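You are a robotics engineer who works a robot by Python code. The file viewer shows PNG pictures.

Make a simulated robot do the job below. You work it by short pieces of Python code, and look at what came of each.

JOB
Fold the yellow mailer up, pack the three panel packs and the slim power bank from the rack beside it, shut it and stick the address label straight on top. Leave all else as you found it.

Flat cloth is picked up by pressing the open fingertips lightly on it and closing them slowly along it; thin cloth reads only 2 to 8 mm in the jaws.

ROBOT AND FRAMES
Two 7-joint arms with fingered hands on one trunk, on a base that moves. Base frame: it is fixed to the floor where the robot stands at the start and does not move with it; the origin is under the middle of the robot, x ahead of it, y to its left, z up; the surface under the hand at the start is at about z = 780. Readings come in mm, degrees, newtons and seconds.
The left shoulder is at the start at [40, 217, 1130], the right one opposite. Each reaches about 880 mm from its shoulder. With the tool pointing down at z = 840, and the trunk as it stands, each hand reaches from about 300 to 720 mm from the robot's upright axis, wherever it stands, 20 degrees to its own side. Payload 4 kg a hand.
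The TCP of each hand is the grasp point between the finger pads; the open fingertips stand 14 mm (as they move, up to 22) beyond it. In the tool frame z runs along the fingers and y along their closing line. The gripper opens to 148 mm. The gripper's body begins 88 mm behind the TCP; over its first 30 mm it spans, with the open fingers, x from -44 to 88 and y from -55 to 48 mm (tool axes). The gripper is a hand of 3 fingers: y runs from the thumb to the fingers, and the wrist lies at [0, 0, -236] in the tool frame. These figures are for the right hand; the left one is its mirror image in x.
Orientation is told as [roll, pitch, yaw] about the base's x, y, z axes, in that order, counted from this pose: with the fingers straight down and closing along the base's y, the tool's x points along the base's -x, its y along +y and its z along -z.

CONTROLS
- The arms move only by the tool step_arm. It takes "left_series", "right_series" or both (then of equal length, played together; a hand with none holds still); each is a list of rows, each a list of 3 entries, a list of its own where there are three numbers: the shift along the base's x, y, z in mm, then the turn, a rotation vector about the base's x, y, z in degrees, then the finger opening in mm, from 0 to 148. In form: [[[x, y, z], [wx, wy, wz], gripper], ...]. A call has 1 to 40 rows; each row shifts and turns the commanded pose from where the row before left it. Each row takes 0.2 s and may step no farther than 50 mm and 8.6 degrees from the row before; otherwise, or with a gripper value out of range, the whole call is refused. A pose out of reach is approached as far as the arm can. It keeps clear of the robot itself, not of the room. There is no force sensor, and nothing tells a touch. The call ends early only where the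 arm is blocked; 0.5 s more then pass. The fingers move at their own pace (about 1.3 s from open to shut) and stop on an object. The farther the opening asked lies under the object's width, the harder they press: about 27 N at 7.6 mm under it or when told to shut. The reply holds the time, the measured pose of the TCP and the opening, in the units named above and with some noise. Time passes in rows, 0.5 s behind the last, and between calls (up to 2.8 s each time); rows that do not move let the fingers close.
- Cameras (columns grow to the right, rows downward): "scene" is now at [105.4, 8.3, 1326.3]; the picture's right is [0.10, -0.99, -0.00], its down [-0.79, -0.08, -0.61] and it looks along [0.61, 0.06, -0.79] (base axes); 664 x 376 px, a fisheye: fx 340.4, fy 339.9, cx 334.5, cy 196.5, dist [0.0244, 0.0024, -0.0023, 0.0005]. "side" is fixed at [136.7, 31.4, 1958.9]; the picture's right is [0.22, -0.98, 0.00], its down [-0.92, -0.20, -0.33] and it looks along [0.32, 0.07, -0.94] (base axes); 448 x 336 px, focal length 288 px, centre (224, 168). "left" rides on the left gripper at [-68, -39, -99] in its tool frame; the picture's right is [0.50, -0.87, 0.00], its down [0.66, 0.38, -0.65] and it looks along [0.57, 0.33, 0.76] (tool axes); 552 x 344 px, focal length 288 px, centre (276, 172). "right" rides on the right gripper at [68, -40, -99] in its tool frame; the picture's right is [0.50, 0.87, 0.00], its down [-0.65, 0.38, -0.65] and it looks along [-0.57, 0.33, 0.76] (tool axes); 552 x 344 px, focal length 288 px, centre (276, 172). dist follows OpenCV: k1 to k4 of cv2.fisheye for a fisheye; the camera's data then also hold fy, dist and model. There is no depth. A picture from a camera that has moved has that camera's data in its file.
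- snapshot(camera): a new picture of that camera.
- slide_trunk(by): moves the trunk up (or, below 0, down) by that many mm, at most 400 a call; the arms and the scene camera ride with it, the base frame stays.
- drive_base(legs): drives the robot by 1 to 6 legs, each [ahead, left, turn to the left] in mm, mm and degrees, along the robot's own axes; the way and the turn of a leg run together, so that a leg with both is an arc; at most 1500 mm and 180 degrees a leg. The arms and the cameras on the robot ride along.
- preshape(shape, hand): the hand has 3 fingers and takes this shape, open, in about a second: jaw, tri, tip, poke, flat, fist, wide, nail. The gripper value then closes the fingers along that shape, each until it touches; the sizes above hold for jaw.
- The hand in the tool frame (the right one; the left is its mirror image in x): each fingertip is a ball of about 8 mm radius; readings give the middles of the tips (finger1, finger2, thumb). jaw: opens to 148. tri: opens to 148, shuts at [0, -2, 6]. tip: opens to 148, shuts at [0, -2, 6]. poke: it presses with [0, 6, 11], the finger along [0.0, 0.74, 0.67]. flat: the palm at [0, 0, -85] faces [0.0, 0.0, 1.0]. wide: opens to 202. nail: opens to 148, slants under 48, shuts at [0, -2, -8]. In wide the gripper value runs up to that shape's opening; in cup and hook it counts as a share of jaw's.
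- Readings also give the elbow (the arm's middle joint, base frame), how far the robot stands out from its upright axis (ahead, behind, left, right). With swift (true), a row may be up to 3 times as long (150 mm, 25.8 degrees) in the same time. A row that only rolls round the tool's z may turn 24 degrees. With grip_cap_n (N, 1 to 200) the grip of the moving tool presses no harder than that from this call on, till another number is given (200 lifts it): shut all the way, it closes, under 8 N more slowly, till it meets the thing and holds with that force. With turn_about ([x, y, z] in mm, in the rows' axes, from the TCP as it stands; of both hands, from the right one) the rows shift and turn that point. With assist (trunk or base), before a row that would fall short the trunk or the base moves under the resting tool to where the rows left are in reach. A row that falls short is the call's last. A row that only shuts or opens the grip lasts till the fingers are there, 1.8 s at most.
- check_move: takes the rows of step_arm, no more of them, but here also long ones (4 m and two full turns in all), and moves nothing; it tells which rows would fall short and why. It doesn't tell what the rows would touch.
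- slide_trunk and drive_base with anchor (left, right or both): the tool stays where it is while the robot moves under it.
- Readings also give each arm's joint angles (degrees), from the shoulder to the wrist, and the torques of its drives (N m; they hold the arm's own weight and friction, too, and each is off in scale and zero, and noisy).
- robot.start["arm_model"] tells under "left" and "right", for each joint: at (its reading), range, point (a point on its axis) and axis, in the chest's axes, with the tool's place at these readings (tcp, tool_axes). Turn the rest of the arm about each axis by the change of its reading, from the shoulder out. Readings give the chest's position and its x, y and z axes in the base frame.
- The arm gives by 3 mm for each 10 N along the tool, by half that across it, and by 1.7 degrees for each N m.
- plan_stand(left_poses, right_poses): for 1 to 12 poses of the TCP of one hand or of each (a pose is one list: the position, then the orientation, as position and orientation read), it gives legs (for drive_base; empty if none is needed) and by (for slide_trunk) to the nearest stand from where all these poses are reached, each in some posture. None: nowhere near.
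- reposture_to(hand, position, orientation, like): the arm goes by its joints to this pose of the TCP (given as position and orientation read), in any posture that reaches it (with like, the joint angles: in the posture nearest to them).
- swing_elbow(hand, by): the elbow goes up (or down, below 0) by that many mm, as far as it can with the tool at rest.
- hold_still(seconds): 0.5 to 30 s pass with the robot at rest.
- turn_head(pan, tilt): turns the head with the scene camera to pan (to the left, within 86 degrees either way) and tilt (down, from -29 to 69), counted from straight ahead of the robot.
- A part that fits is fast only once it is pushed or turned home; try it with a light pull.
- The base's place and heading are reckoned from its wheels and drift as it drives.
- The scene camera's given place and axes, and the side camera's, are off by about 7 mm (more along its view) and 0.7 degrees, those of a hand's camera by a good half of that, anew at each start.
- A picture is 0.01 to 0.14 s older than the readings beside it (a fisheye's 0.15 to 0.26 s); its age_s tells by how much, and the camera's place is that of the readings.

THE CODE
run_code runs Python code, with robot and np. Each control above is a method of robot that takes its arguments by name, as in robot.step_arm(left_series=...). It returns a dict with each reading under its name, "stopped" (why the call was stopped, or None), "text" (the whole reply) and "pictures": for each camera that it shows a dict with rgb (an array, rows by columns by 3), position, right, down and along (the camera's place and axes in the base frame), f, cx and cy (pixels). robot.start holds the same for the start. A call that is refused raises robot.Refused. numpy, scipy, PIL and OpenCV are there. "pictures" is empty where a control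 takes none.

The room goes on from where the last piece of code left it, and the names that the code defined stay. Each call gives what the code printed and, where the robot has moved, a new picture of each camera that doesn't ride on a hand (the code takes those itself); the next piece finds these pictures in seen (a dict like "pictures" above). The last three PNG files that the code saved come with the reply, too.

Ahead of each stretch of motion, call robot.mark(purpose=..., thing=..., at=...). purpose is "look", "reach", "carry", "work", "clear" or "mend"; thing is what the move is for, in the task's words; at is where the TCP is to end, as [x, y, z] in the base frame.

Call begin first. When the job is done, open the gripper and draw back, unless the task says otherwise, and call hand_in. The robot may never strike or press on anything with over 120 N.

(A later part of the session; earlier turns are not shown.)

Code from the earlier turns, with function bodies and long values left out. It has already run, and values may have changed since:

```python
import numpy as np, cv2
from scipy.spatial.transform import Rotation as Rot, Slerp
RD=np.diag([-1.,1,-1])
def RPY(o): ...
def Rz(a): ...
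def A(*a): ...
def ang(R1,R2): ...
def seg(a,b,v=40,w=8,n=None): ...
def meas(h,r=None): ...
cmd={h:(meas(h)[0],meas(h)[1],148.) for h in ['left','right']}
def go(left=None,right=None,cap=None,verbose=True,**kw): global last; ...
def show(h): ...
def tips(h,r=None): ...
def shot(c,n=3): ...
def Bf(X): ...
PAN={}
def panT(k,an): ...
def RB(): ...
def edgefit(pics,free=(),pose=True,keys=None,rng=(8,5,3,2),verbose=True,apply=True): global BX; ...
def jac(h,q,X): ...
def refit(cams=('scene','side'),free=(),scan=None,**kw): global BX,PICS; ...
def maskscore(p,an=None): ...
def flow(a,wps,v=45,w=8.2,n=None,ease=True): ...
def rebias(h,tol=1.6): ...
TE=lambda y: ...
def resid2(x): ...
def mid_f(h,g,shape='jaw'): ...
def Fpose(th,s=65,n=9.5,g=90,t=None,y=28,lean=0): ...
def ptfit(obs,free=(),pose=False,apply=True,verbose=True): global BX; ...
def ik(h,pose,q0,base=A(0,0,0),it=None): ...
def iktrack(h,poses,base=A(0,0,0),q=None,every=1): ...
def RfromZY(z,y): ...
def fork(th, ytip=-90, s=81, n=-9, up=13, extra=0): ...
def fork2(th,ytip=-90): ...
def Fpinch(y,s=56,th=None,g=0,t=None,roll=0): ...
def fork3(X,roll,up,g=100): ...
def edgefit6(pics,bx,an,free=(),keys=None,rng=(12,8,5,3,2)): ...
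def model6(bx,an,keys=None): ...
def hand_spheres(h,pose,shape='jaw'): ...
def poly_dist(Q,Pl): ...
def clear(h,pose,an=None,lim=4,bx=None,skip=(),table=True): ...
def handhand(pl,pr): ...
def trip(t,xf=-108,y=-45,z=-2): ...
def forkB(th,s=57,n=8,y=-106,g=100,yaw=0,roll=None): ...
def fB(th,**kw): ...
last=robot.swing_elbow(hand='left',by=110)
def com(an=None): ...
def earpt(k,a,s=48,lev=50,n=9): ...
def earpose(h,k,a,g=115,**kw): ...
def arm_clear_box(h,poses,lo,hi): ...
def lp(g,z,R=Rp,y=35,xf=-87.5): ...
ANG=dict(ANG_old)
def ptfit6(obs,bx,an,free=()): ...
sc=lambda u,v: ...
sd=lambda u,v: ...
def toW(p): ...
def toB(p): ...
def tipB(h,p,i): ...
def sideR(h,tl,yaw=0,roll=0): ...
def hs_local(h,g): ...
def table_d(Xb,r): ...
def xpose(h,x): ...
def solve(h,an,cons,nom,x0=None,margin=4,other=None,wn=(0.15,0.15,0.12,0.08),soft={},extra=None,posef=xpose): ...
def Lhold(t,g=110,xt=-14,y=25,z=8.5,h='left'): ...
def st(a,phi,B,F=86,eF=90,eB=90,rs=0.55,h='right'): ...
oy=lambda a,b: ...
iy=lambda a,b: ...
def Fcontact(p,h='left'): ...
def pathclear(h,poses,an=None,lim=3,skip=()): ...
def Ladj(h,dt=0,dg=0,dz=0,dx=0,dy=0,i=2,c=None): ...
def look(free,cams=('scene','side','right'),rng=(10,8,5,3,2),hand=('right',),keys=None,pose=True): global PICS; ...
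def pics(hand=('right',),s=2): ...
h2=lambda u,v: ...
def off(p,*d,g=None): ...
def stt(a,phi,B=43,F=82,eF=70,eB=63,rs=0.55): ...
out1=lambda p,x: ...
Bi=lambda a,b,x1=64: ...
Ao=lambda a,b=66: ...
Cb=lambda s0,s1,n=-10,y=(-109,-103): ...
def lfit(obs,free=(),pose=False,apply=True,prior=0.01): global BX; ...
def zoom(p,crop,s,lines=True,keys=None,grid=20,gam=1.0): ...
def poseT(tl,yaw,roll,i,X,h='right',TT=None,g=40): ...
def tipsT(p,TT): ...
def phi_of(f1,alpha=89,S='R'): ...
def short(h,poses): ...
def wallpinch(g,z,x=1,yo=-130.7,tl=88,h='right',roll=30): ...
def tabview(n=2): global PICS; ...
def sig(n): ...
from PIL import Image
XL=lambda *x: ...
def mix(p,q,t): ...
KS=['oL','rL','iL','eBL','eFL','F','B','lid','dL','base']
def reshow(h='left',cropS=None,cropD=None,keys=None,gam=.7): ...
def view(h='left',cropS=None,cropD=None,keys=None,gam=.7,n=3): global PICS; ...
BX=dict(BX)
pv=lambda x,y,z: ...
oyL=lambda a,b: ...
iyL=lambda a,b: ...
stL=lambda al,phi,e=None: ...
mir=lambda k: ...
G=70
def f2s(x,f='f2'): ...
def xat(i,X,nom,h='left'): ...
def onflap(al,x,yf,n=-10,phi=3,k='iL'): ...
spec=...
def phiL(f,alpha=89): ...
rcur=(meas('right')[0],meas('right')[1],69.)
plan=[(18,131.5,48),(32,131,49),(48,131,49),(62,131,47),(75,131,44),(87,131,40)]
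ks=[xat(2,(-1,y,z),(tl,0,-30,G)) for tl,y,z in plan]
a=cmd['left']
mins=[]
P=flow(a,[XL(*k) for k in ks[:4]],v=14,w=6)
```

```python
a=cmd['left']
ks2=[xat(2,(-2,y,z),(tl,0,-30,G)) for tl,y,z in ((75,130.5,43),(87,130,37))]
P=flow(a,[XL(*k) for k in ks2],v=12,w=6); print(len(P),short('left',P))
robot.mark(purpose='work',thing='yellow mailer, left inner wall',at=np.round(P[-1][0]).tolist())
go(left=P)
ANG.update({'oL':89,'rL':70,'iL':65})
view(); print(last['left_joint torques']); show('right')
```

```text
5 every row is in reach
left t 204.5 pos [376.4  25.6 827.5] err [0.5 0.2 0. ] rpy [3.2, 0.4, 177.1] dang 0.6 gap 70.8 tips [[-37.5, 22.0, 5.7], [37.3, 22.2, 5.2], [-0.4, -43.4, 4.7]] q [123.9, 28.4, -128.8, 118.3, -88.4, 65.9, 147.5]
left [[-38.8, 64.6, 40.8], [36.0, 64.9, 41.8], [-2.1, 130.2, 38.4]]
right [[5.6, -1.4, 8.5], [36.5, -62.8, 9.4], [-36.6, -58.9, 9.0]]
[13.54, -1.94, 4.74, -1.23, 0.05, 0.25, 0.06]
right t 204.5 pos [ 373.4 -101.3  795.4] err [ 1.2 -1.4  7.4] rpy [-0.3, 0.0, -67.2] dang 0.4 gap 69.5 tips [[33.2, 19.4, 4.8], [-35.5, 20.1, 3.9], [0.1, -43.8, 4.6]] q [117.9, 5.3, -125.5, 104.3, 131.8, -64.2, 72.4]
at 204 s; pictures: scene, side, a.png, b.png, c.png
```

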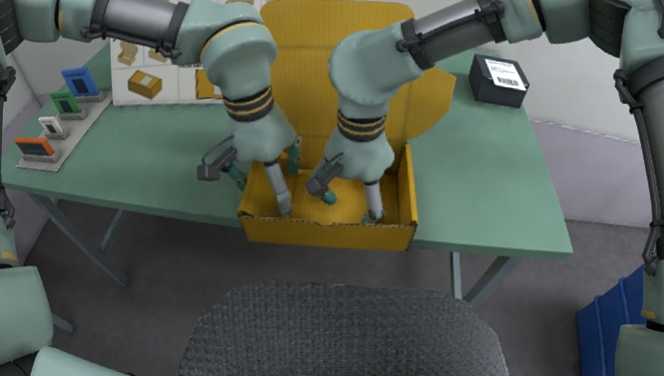

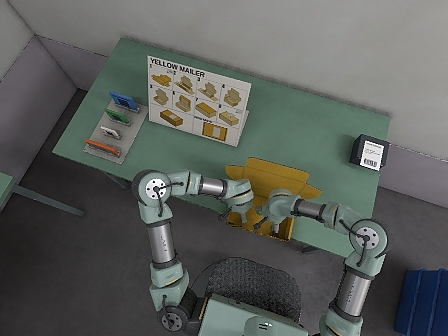

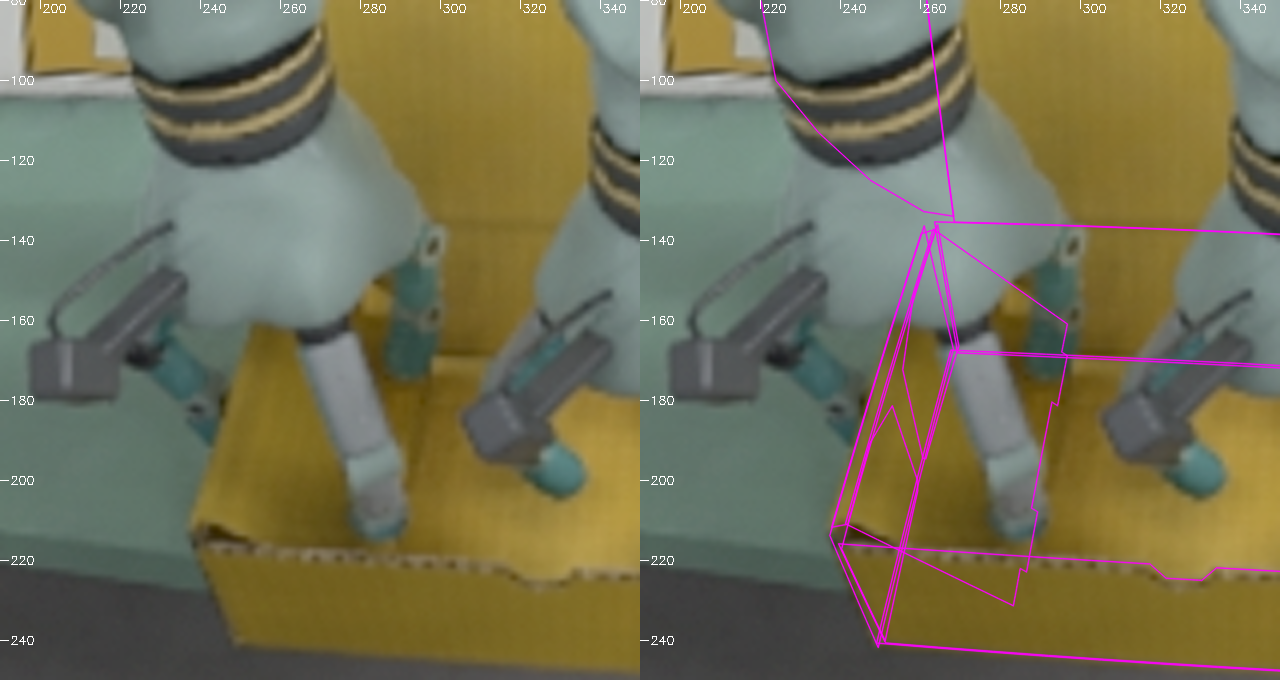

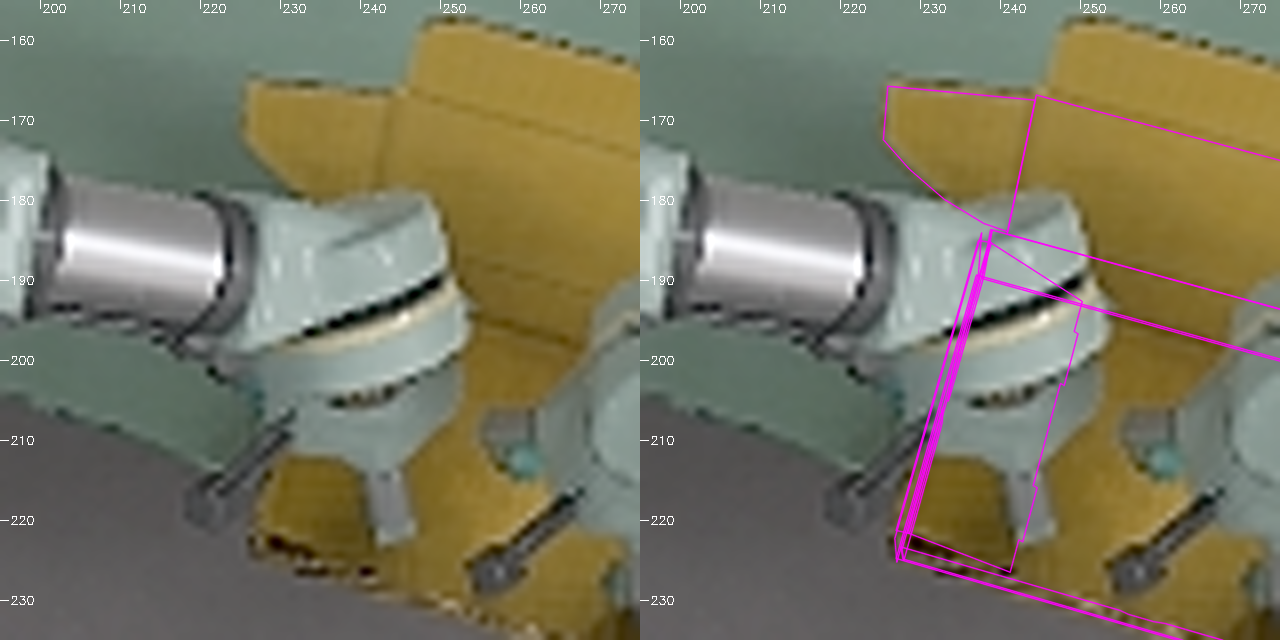

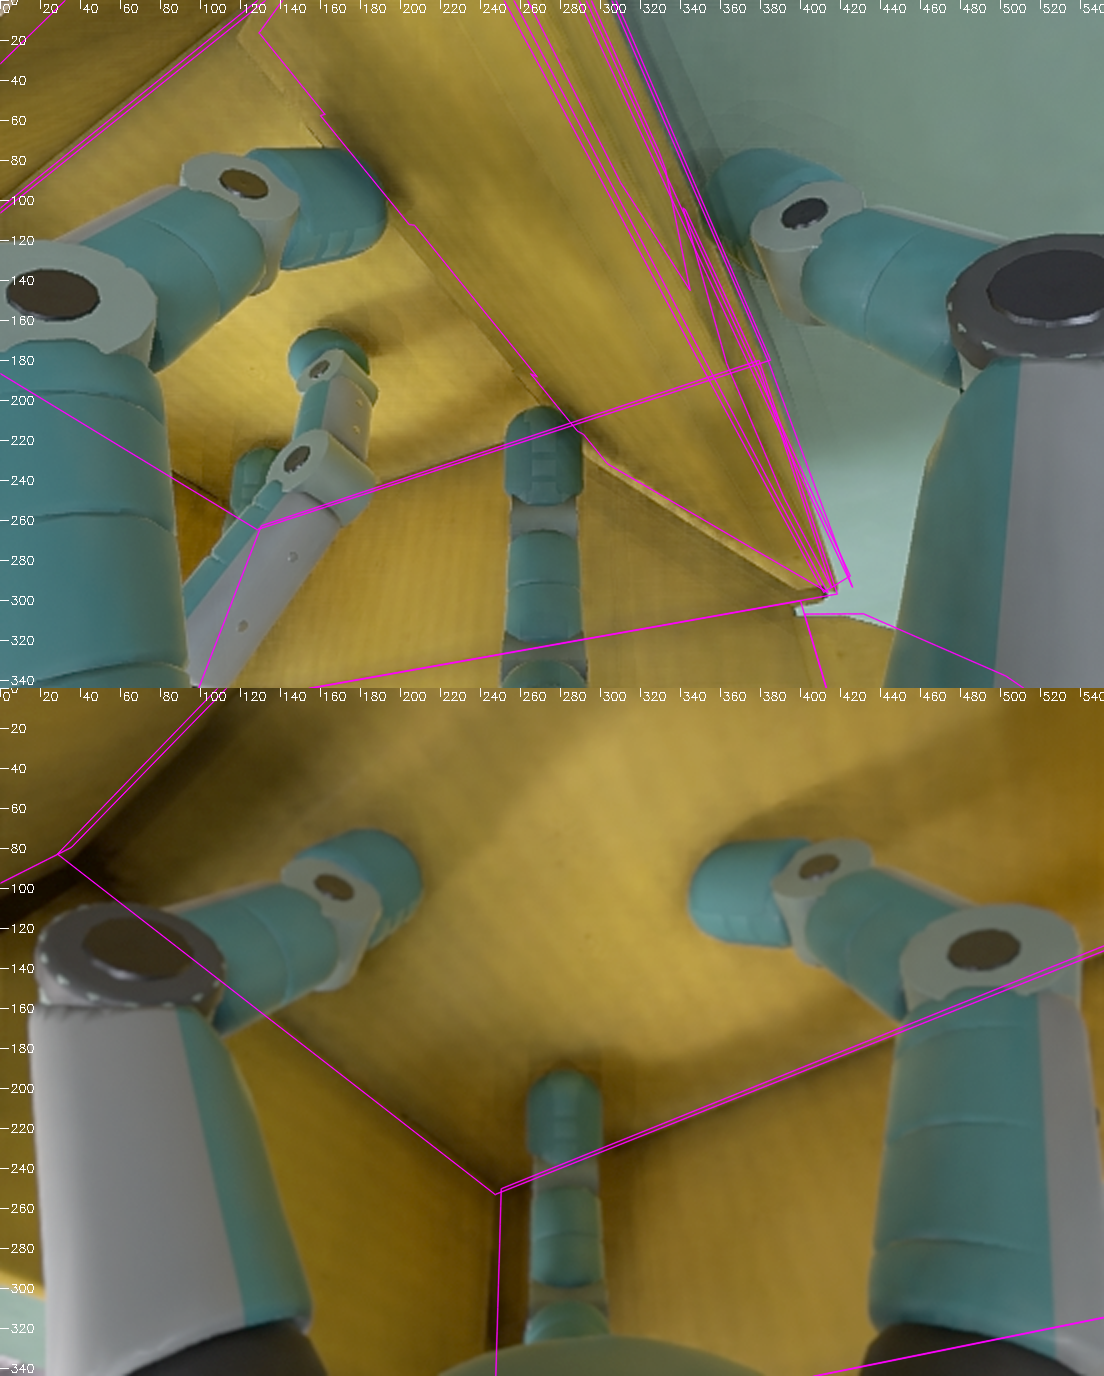

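```python
a=cmd['left']
P=[XL(*xat(2,(-2,y,z),(tl,0,-30,g))) for g,y,z,tl in ((63,130,35,87.5),(56,130,32.5,88),(49,130,30.5,88.5),(42,130,29.5,89),(35,130,29.5,89),(29,130,30,89),(23,130,31,89))]
for p in P: print([np.round(tipB('left',toB(p),i)).astype(int).tolist() for i in range(3)],phiL((tipB('left',toB(p),0)+tipB('left',toB(p),1))/2))
robot.mark(purpose='work',thing='yellow mailer, left inner wall',at=np.round(P[-1][0]).tolist())
go(left=P)
ANG.update({'oL':89,'rL':88,'iL':85})
view(); print(last['left_joint torques']); show('right')
```

```text
[[-37, 70, 38], [33, 70, 38], [-2, 130, 35]] (np.float64(140.0), 60)
[[-34, 75, 34], [30, 75, 34], [-2, 130, 32]] (np.float64(146.0), 58)
[[-31, 81, 32], [27, 81, 32], [-2, 130, 30]] (np.float64(152.0), 56)
[[-28, 86, 30], [24, 86, 30], [-2, 130, 29]] (np.float64(157.0), 54)
[[-25, 91, 30], [21, 91, 30], [-2, 130, 29]] (np.float64(163.0), 50)
[[-22, 96, 31], [18, 96, 31], [-2, 130, 30]] (np.float64(168.0), 48)
[[-19, 100, 32], [15, 100, 32], [-2, 130, 31]] (np.float64(173.0), 45)
left t 206.4 pos [376.7  45.1 823.5] err [-0.5 -3.5  4. ] rpy [1.4, 0.3, 177.0] dang 0.6 gap 29.2 tips [[-4.9, 9.2, -1.0], [5.7, 10.6, 0.3], [0.4, -19.8, 5.0]] q [122.9, 30.8, -128.7, 118.7, -91.4, 69.2, 145.9]
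left [[-7.2, 97.4, 42.7], [3.4, 96.0, 41.5], [-2.0, 126.3, 36.0]]
right [[4.5, -1.7, 7.8], [37.7, -63.8, 9.0], [-36.3, -59.3, 8.9]]
[11.74, -0.18, 0.25, -1.49, -0.69, 1.3, -0.05]
right t 206.4 pos [ 373.  -101.5  795.4] err [ 0.8 -1.6  7.4] rpy [-0.2, 0.1, -67.3] dang 0.4 gap 69.4 tips [[33.5, 18.7, 5.6], [-36.9, 21.3, 4.3], [-0.4, -43.3, 4.7]] q [117.8, 5.3, -125.5, 104.2, 131.8, -64.1, 72.4]
at 206 s; pictures: scene, side, a.png, b.png, c.png
```

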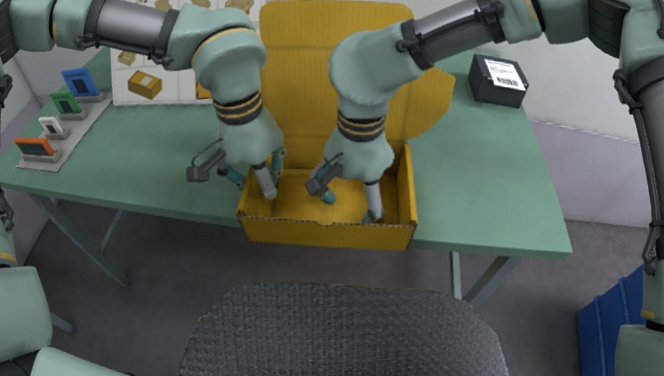

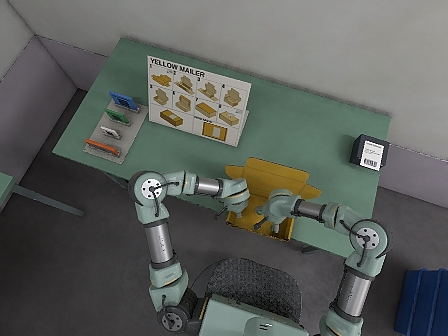

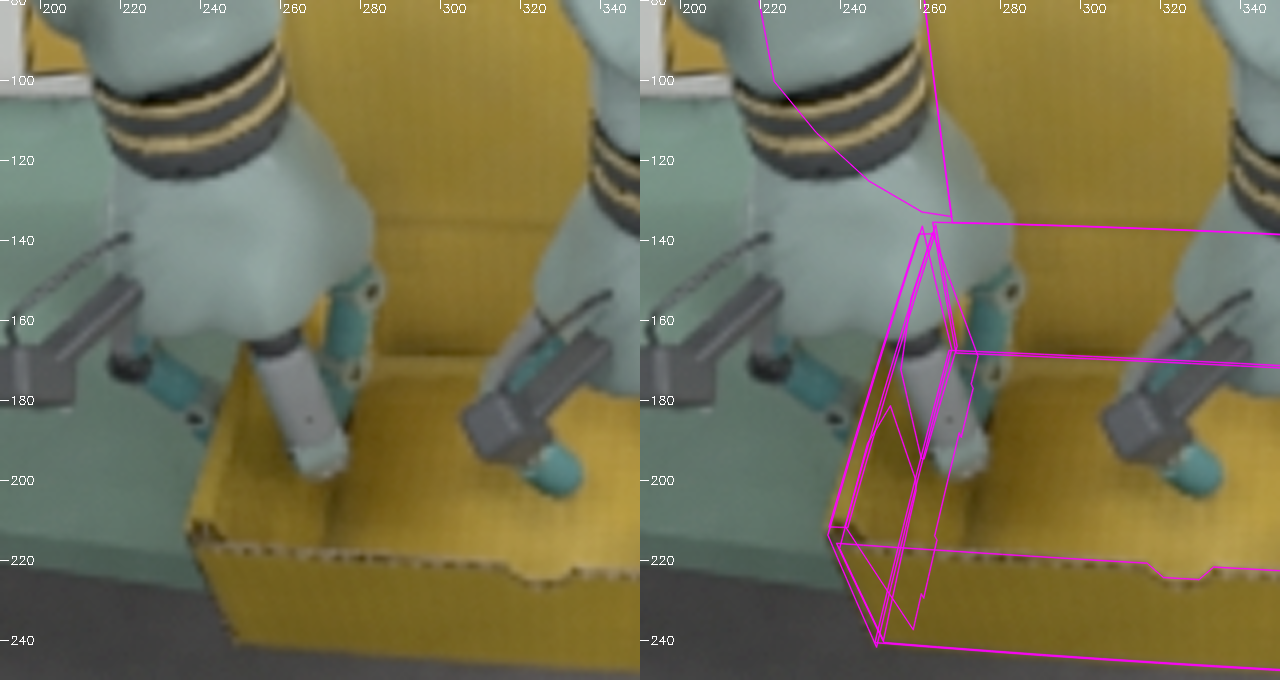

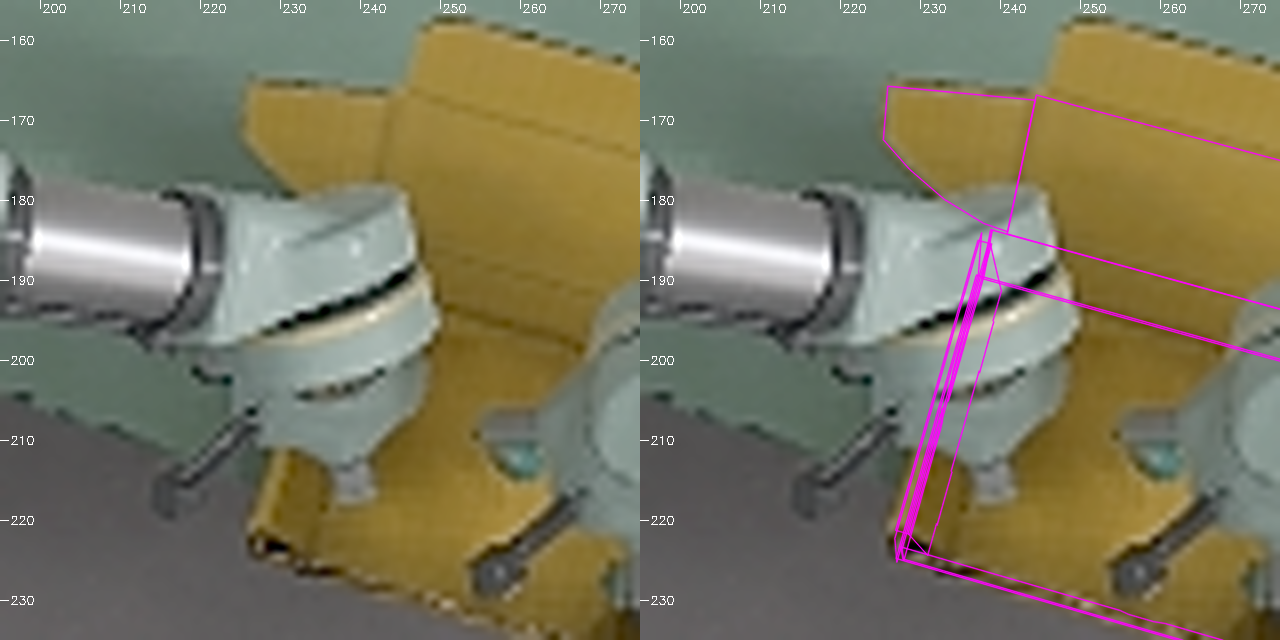

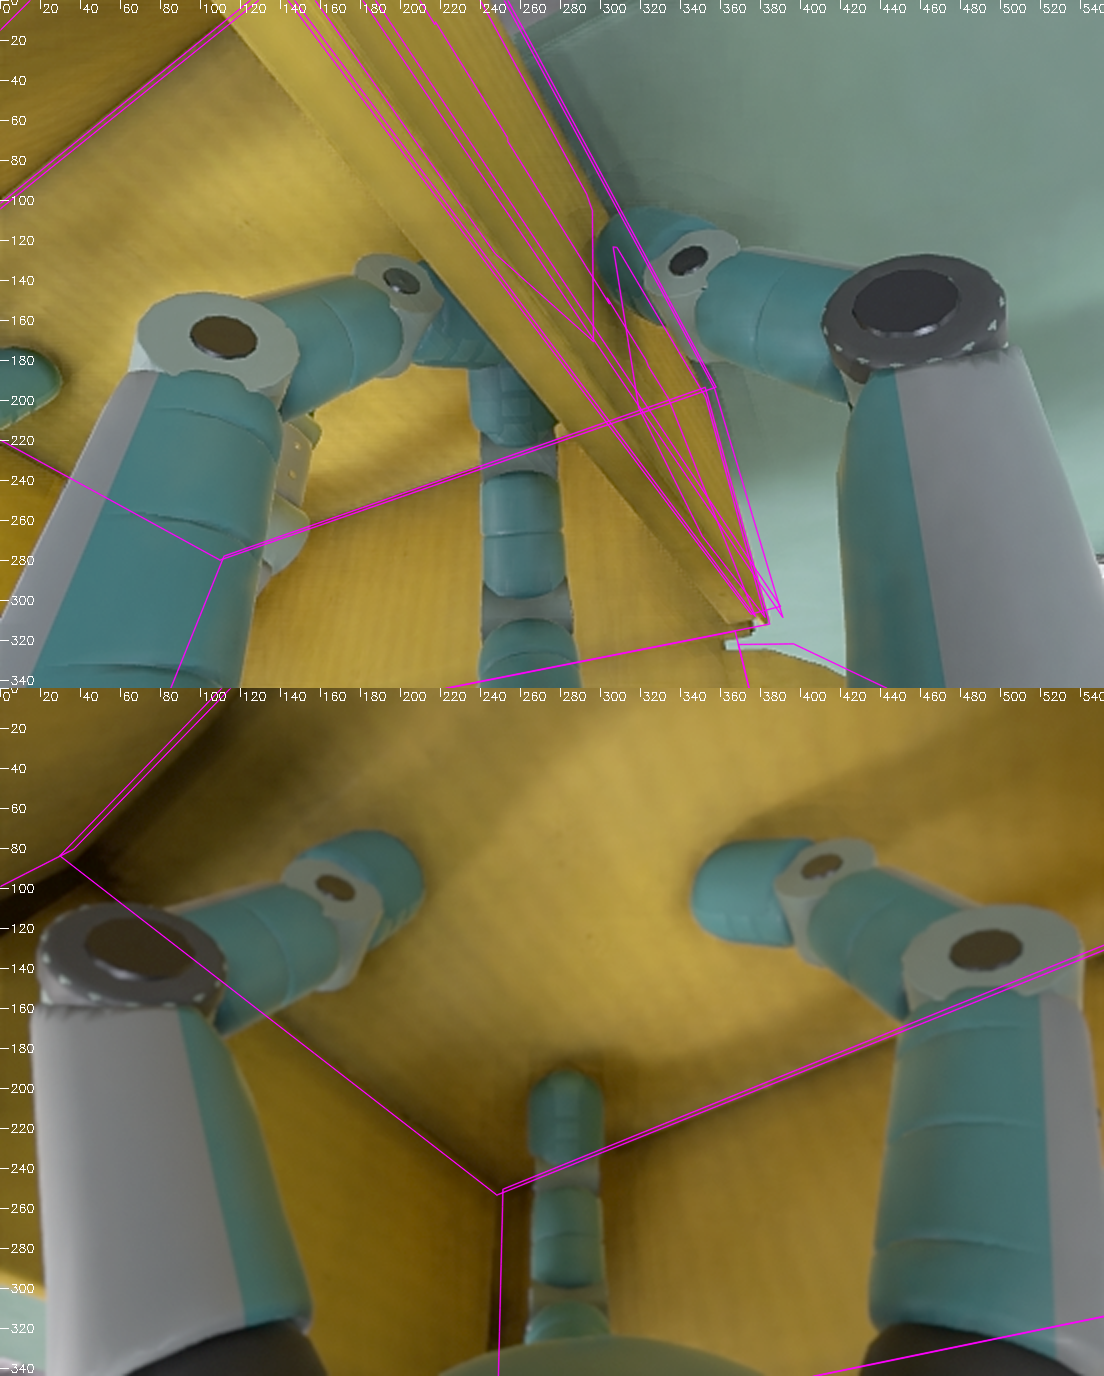

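```python
a=cmd['left']; print(np.round(toB(a)[0],1))
P=[off(a,0,0,3,g=23),off(a,0,0.5,6,g=19),off(a,0,1,9,g=15),off(a,0,1.5,12,g=11)]
robot.mark(purpose='work',thing='yellow mailer, left inner wall tabs',at=np.round(P[-1][0]).tolist())
go(left=P)
ANG.update({'oL':89,'rL':91,'iL':90})
view(); print(last['left_joint torques']); show('right')
```

```text
[ -2.  110.1  37.5]
left t 207.8 pos [377.2  51.  828.8] err [-0.1  0.9 -2.7] rpy [1.0, 0.0, 177.1] dang 0.4 gap 20.8 tips [[-4.0, 5.0, -0.2], [6.7, 4.4, 1.0], [0.4, -14.9, 4.0]] q [123.7, 31.1, -128.7, 118.8, -91.0, 70.3, 145.0]
left [[-6.1, 107.5, 47.1], [4.6, 108.2, 45.9], [-1.9, 127.4, 42.5]]
right [[4.8, 0.4, 11.7], [38.4, -62.0, 10.4], [-36.5, -57.6, 8.7]]
[18.21, -1.7, 7.36, -2.88, 0.03, 0.3, -0.02]
right t 207.8 pos [373.7 -99.8 797. ] err [1.5 0.1 9. ] rpy [0.0, 0.5, -67.2] dang 0.5 gap 70.6 tips [[33.9, 18.6, 3.6], [-36.9, 21.3, 4.3], [-0.1, -44.0, 6.3]] q [118.0, 5.6, -125.3, 104.6, 131.3, -63.7, 72.5]
at 208 s; pictures: scene, side, a.png, b.png, c.png
```

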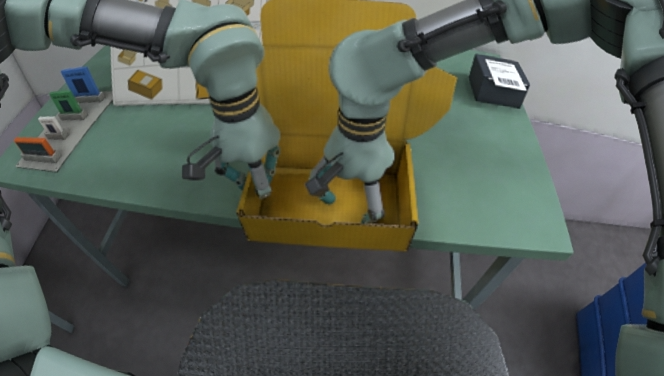

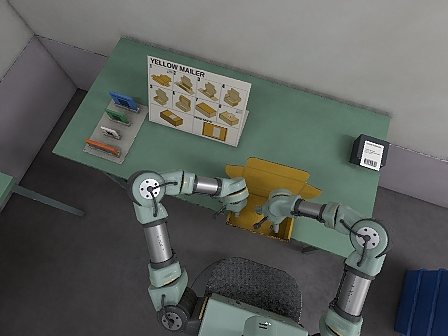

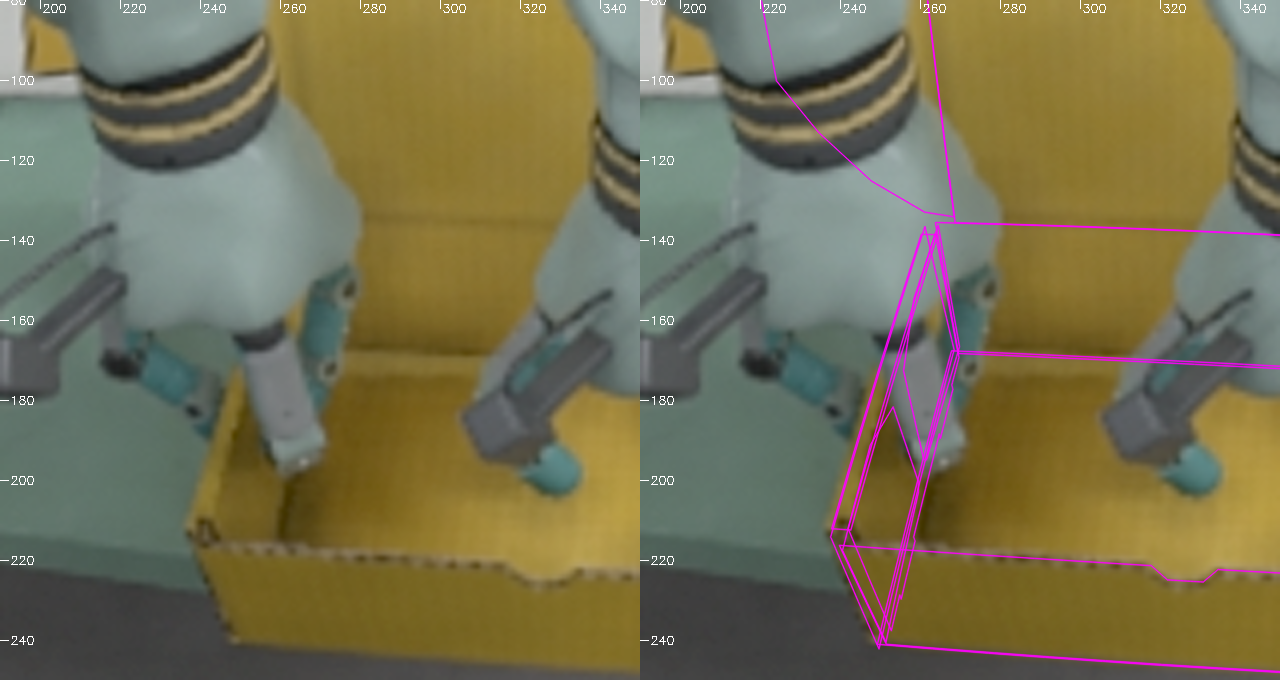

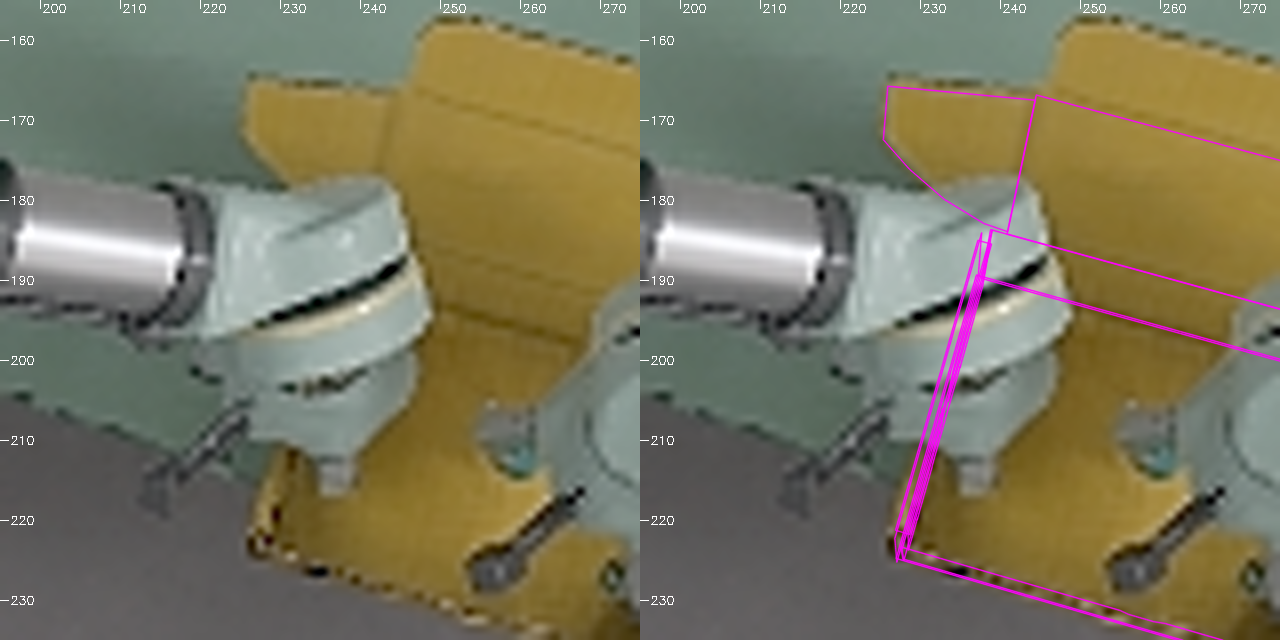

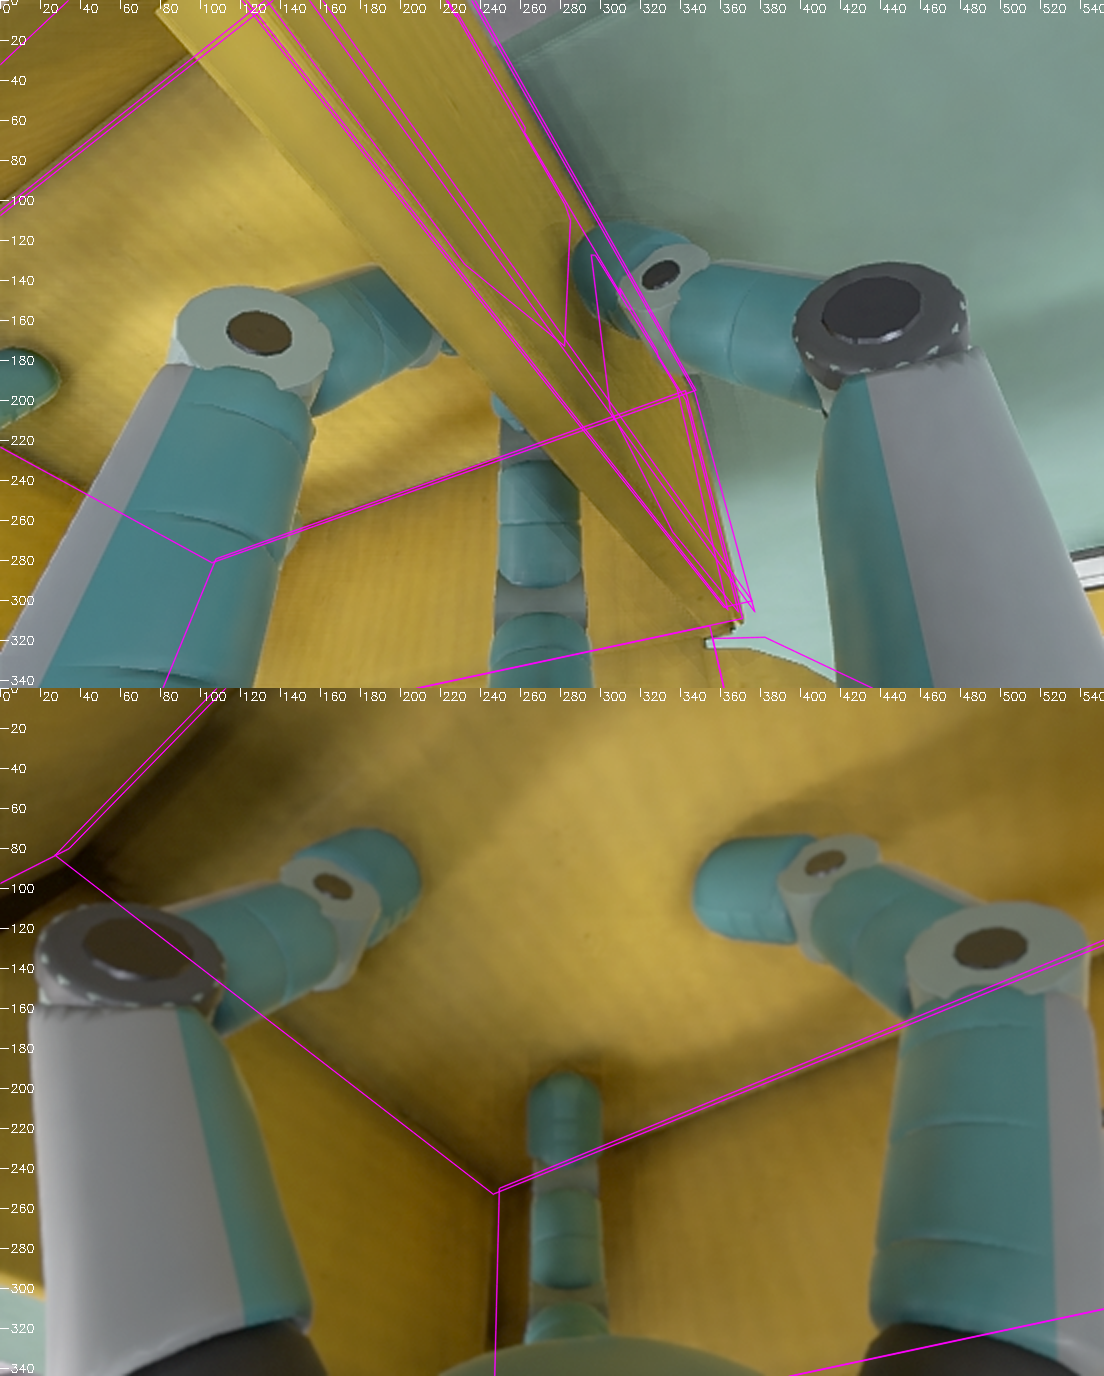

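```python
def rpy_of(R): return Rot.from_matrix(R@RD.T).as_euler('xyz',degrees=True)
assert ang(RPY(rpy_of(cmd['left'][1])),cmd['left'][1])<0.01
pl=lambda p:[*map(float,np.round(p[0],1)),*map(float,np.round(rpy_of(p[1]),1))]
IT={'orange':A(501.6,660,847),'white':A(579,654,846),'green':A(651,641,871),'blue':A(726,631,892)}
BXs=dict(BX)
for by in (-60,40,140):
  for ty in (90,-90):
    BX={'o':A(TE(by)+105,by,782),'yaw':-6.}
    poses=[(v+A(0,0,dz),Rz(-6+ty)@RD,40) for k,v in IT.items() if k in('orange','blue') for dz in (-12,70)]
    poses+=[XL(15,-10,60,35,0,-30,20),XL(15,-60,200,80,0,-30,20)]
    r=robot.plan_stand(left_poses=[pl(p) for p in poses]); print(by,ty,r['text'][:200] if r else None)
BX=BXs
```

```text
-60 90 legs: [[75.0, 450.0, 0.0], [0.0, 0.0, -60.0]]
by: 100.0
-60 -90 legs: [[75.0, 450.0, 0.0], [0.0, 0.0, -60.0]]
by: 100.0
40 90 legs: [[75.0, 450.0, 0.0], [0.0, 0.0, -60.0]]
by: 100.0
40 -90 legs: [[75.0, 450.0, 0.0], [0.0, 0.0, -60.0]]
by: 100.0
140 90 legs: [[75.0, 450.0, 0.0], [0.0, 0.0, -60.0]]
by: 100.0
140 -90 legs: [[75.0, 450.0, 0.0], [0.0, 0.0, -60.0]]
by: 100.0
at 208 s; pictures: scene, side
```

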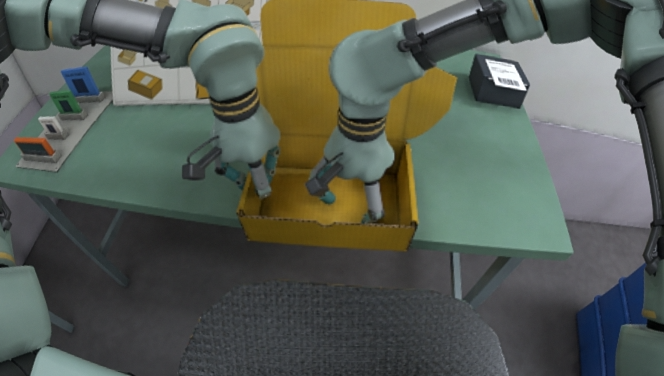

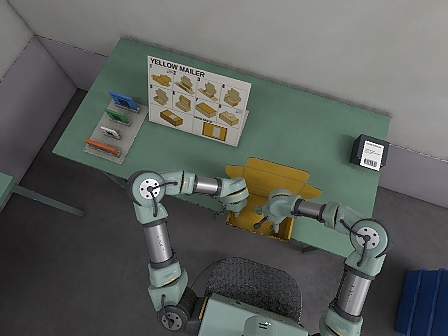

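```python
a=cmd['left']
P=[off(a,0,0,-4),off(a,0,0,-8),off(a,0,0,-11)]
robot.mark(purpose='work',thing='yellow mailer, left inner wall tabs',at=np.round(P[-1][0]).tolist())
go(left=P)
PICS={c:shot(c,3) for c in('scene','side','right','left')}
edgefit([PICS['scene'],PICS['side']],free=(),rng=(5,3,2))
reshow(keys=list(PAN))
for hh in cmd: print(hh,[np.round(Bf(q),1).tolist() for q in tips(hh)])
r0=cmd['right']
for dx in (10,14,18,22): print(dx,clear('right',off(r0,dx+1,-1.3,20),lim=10,table=False))
```

```text
left t 208.7 pos [377.9  49.5 825.5] err [ 0.6 -0.6  5. ] rpy [1.0, 0.3, 177.2] dang 0.6 gap 18.7 tips [[-4.0, 5.0, -0.2], [6.7, 4.4, 1.0], [0.4, -14.9, 4.0]] q [123.2, 31.1, -128.8, 118.9, -91.7, 69.9, 145.6]
fit [372.7 -60.  782. ] -3.27 {} n [221, 230] med 0.65
left [[-5.0, 104.6, 43.8], [5.7, 105.3, 42.6], [-0.7, 124.5, 39.2]]
right [[5.0, -1.5, 9.5], [38.0, -64.8, 10.3], [-36.8, -60.4, 8.4]]
10 {'f2m-B': 8, 'f2p-B': 7, 'f2m-lid': 9, 'f2p-lid': 7}
14 {'f2t-B': 8, 'f2m-B': 4, 'f2p-B': 3, 'f2m-lid': 6, 'f2p-lid': 3}
18 {'f2t-B': 4, 'f2m-B': 0, 'f2p-B': -1, 'f2m-lid': 2, 'f2p-lid': -1}
22 {'f2t-B': 0, 'f2m-B': -4, 'f2p-B': -5, 'f2m-lid': -1, 'f2p-lid': -5}
at 209 s; pictures: scene, side, a.png, b.png, c.png
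```

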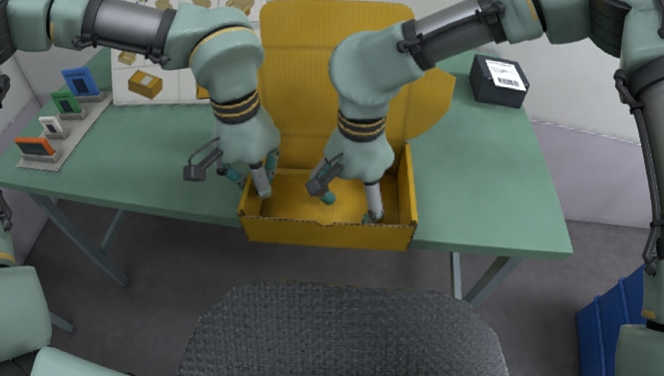

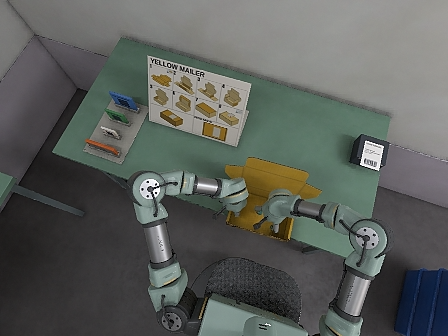

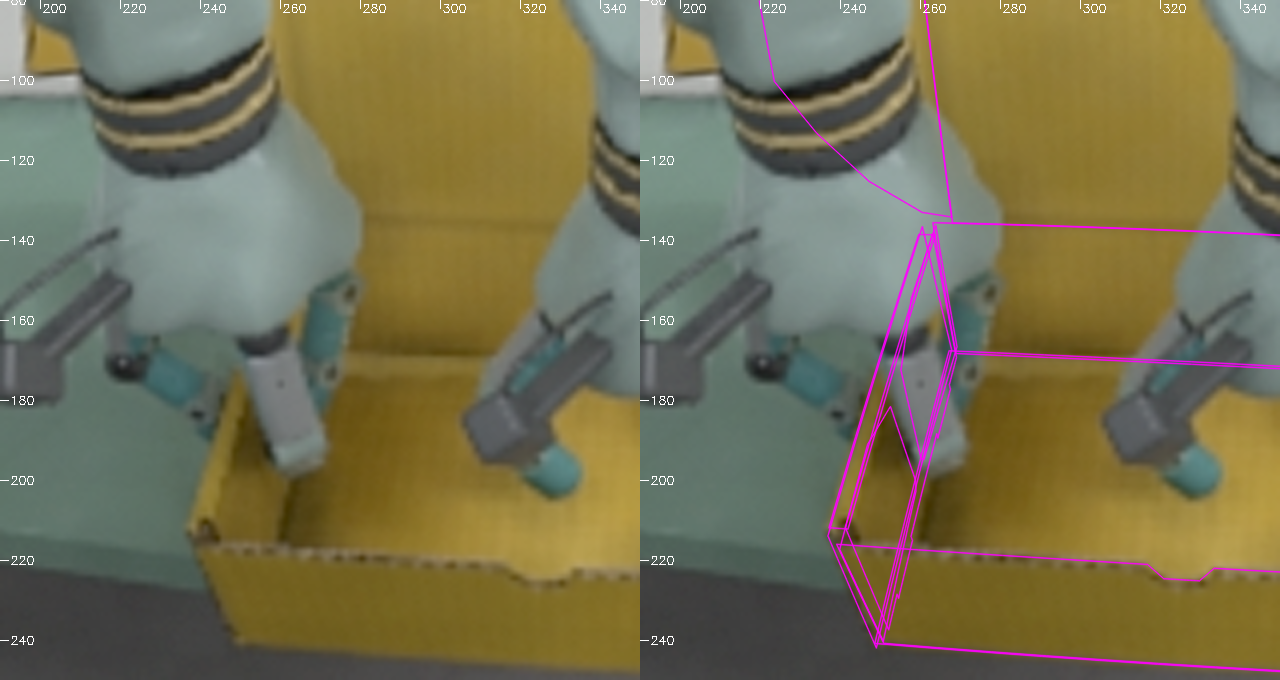

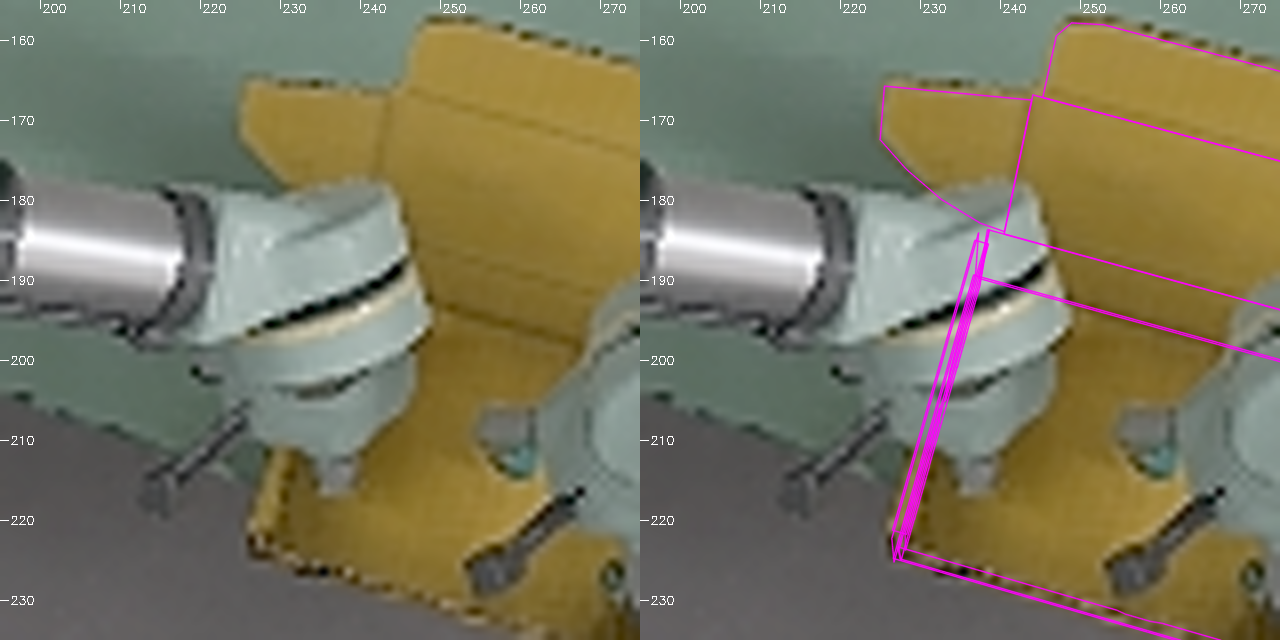

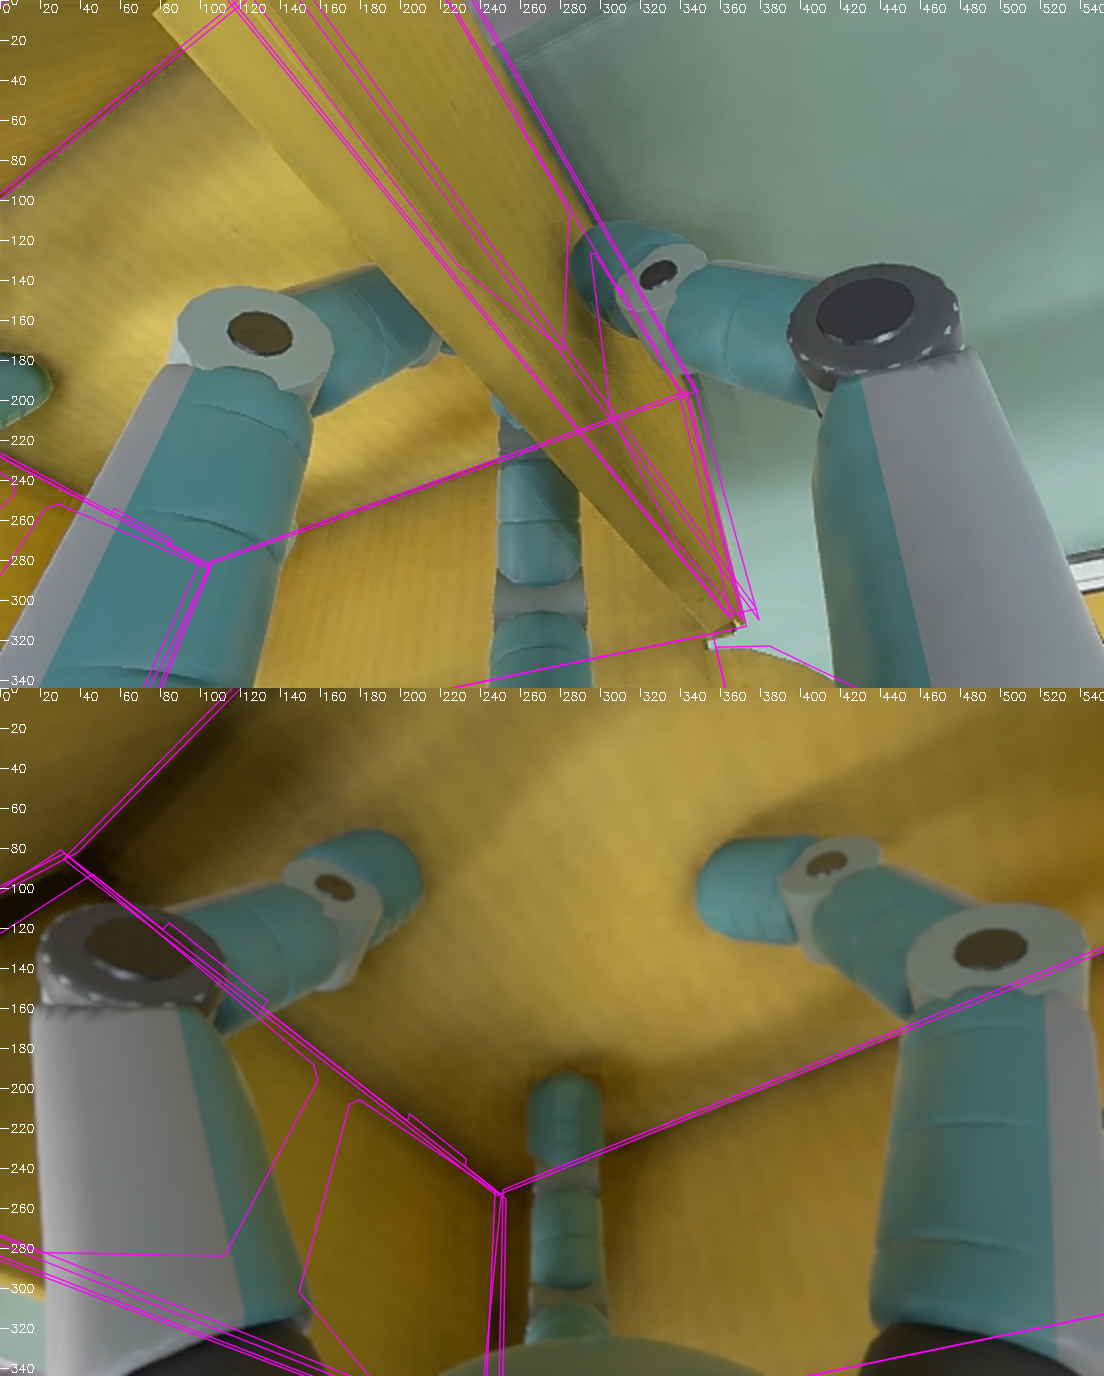

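```python
l0=cmd['left']; r0=cmd['right']
l1=off(l0,0,1.5,4.5); r1=off(r0,0,0,12); r2=off(r0,16,0,20)
def rigid(p,c0,c1,dy): R=Rz(dy); return (c1+R@(p[0]-c0),R@p[1],p[2])
c0=BX['o'].copy(); c1=c0+RB()@A(61,0,0)
l2=rigid(l1,c0,c1,-3); r3=rigid(r2,c0,c1,-3)
PLs=[l1,l1]+seg(l1,l2,n=6); PRs=[r1,r2]+seg(r2,r3,n=6)
print(short('left',PLs),short('right',PRs))
robot.mark(purpose='carry',thing='yellow mailer',at=np.round(l2[0]).tolist())
go(left=PLs,right=PRs)
BX={'o':c1.copy(),'yaw':BX['yaw']-3}
PICS={c:shot(c,3) for c in('scene','side','right','left')}
edgefit([PICS['scene'],PICS['side']],free=(),rng=(8,5,3,2))
CS=(200,50,460,240); CD=(205,125,335,235)
def reshow(h='left',cropS=None,cropD=None,keys=None,gam=.7,s=(3,6)):
    keys=keys or KS; cropS=cropS or CS; cropD=cropD or CD
    Image.fromarray(np.hstack([zoom(PICS['scene'],cropS,s[0],False,gam=gam),zoom(PICS['scene'],cropS,s[0],keys=keys,gam=gam)])).save('a.png')
    Image.fromarray(np.hstack([zoom(PICS['side'],cropD,s[1],False,gam=gam,grid=10),zoom(PICS['side'],cropD,s[1],keys=keys,gam=gam,grid=10)])).save('b.png')
    o='left' if h=='right' else 'right'
    Image.fromarray(np.vstack([zoom(PICS[h],None,2,keys=keys,gam=gam),zoom(PICS[o],None,2,keys=keys,gam=gam)])).save('c.png')
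KS=['base','F','B','lid','T','dL','dR','oL','rL','iL','oR','rR','iR']
reshow()
for hh in cmd: print(hh,[np.round(Bf(q),1).tolist() for q in tips(hh)])
```

```text
every row is in reach every row is in reach
left t 211.6 pos [443.2  49.  825.6] err [-0.9  1.3  0.6] rpy [1.0, 0.0, 174.1] dang 0.4 gap 18.7 tips [[-4.0, 5.0, -0.2], [6.7, 4.4, 1.0], [0.4, -14.9, 4.0]] q [119.7, 28.3, -128.5, 103.7, -87.9, 73.4, 129.0]
right t 211.6 pos [ 446.2 -105.8  807.3] err [-0.7 -0.8 -0.7] rpy [-0.4, 0.0, -70.2] dang 0.4 gap 77.2 tips [[39.8, 22.8, 5.9], [-40.5, 23.0, 5.2], [-0.5, -47.0, 5.3]] q [112.4, 5.6, -121.7, 87.1, 137.9, -75.9, 66.3]
fit [434.1 -62.1 782. ] -6.55 {} n [231, 260] med 0.59
left [[-7.6, 106.4, 43.9], [3.1, 107.1, 42.7], [-3.4, 126.2, 39.3]]
right [[19.7, 3.7, 19.2], [55.5, -68.2, 19.9], [-24.9, -63.4, 20.3]]
at 212 s; pictures: scene, side, a.png, b.png, c.png
```

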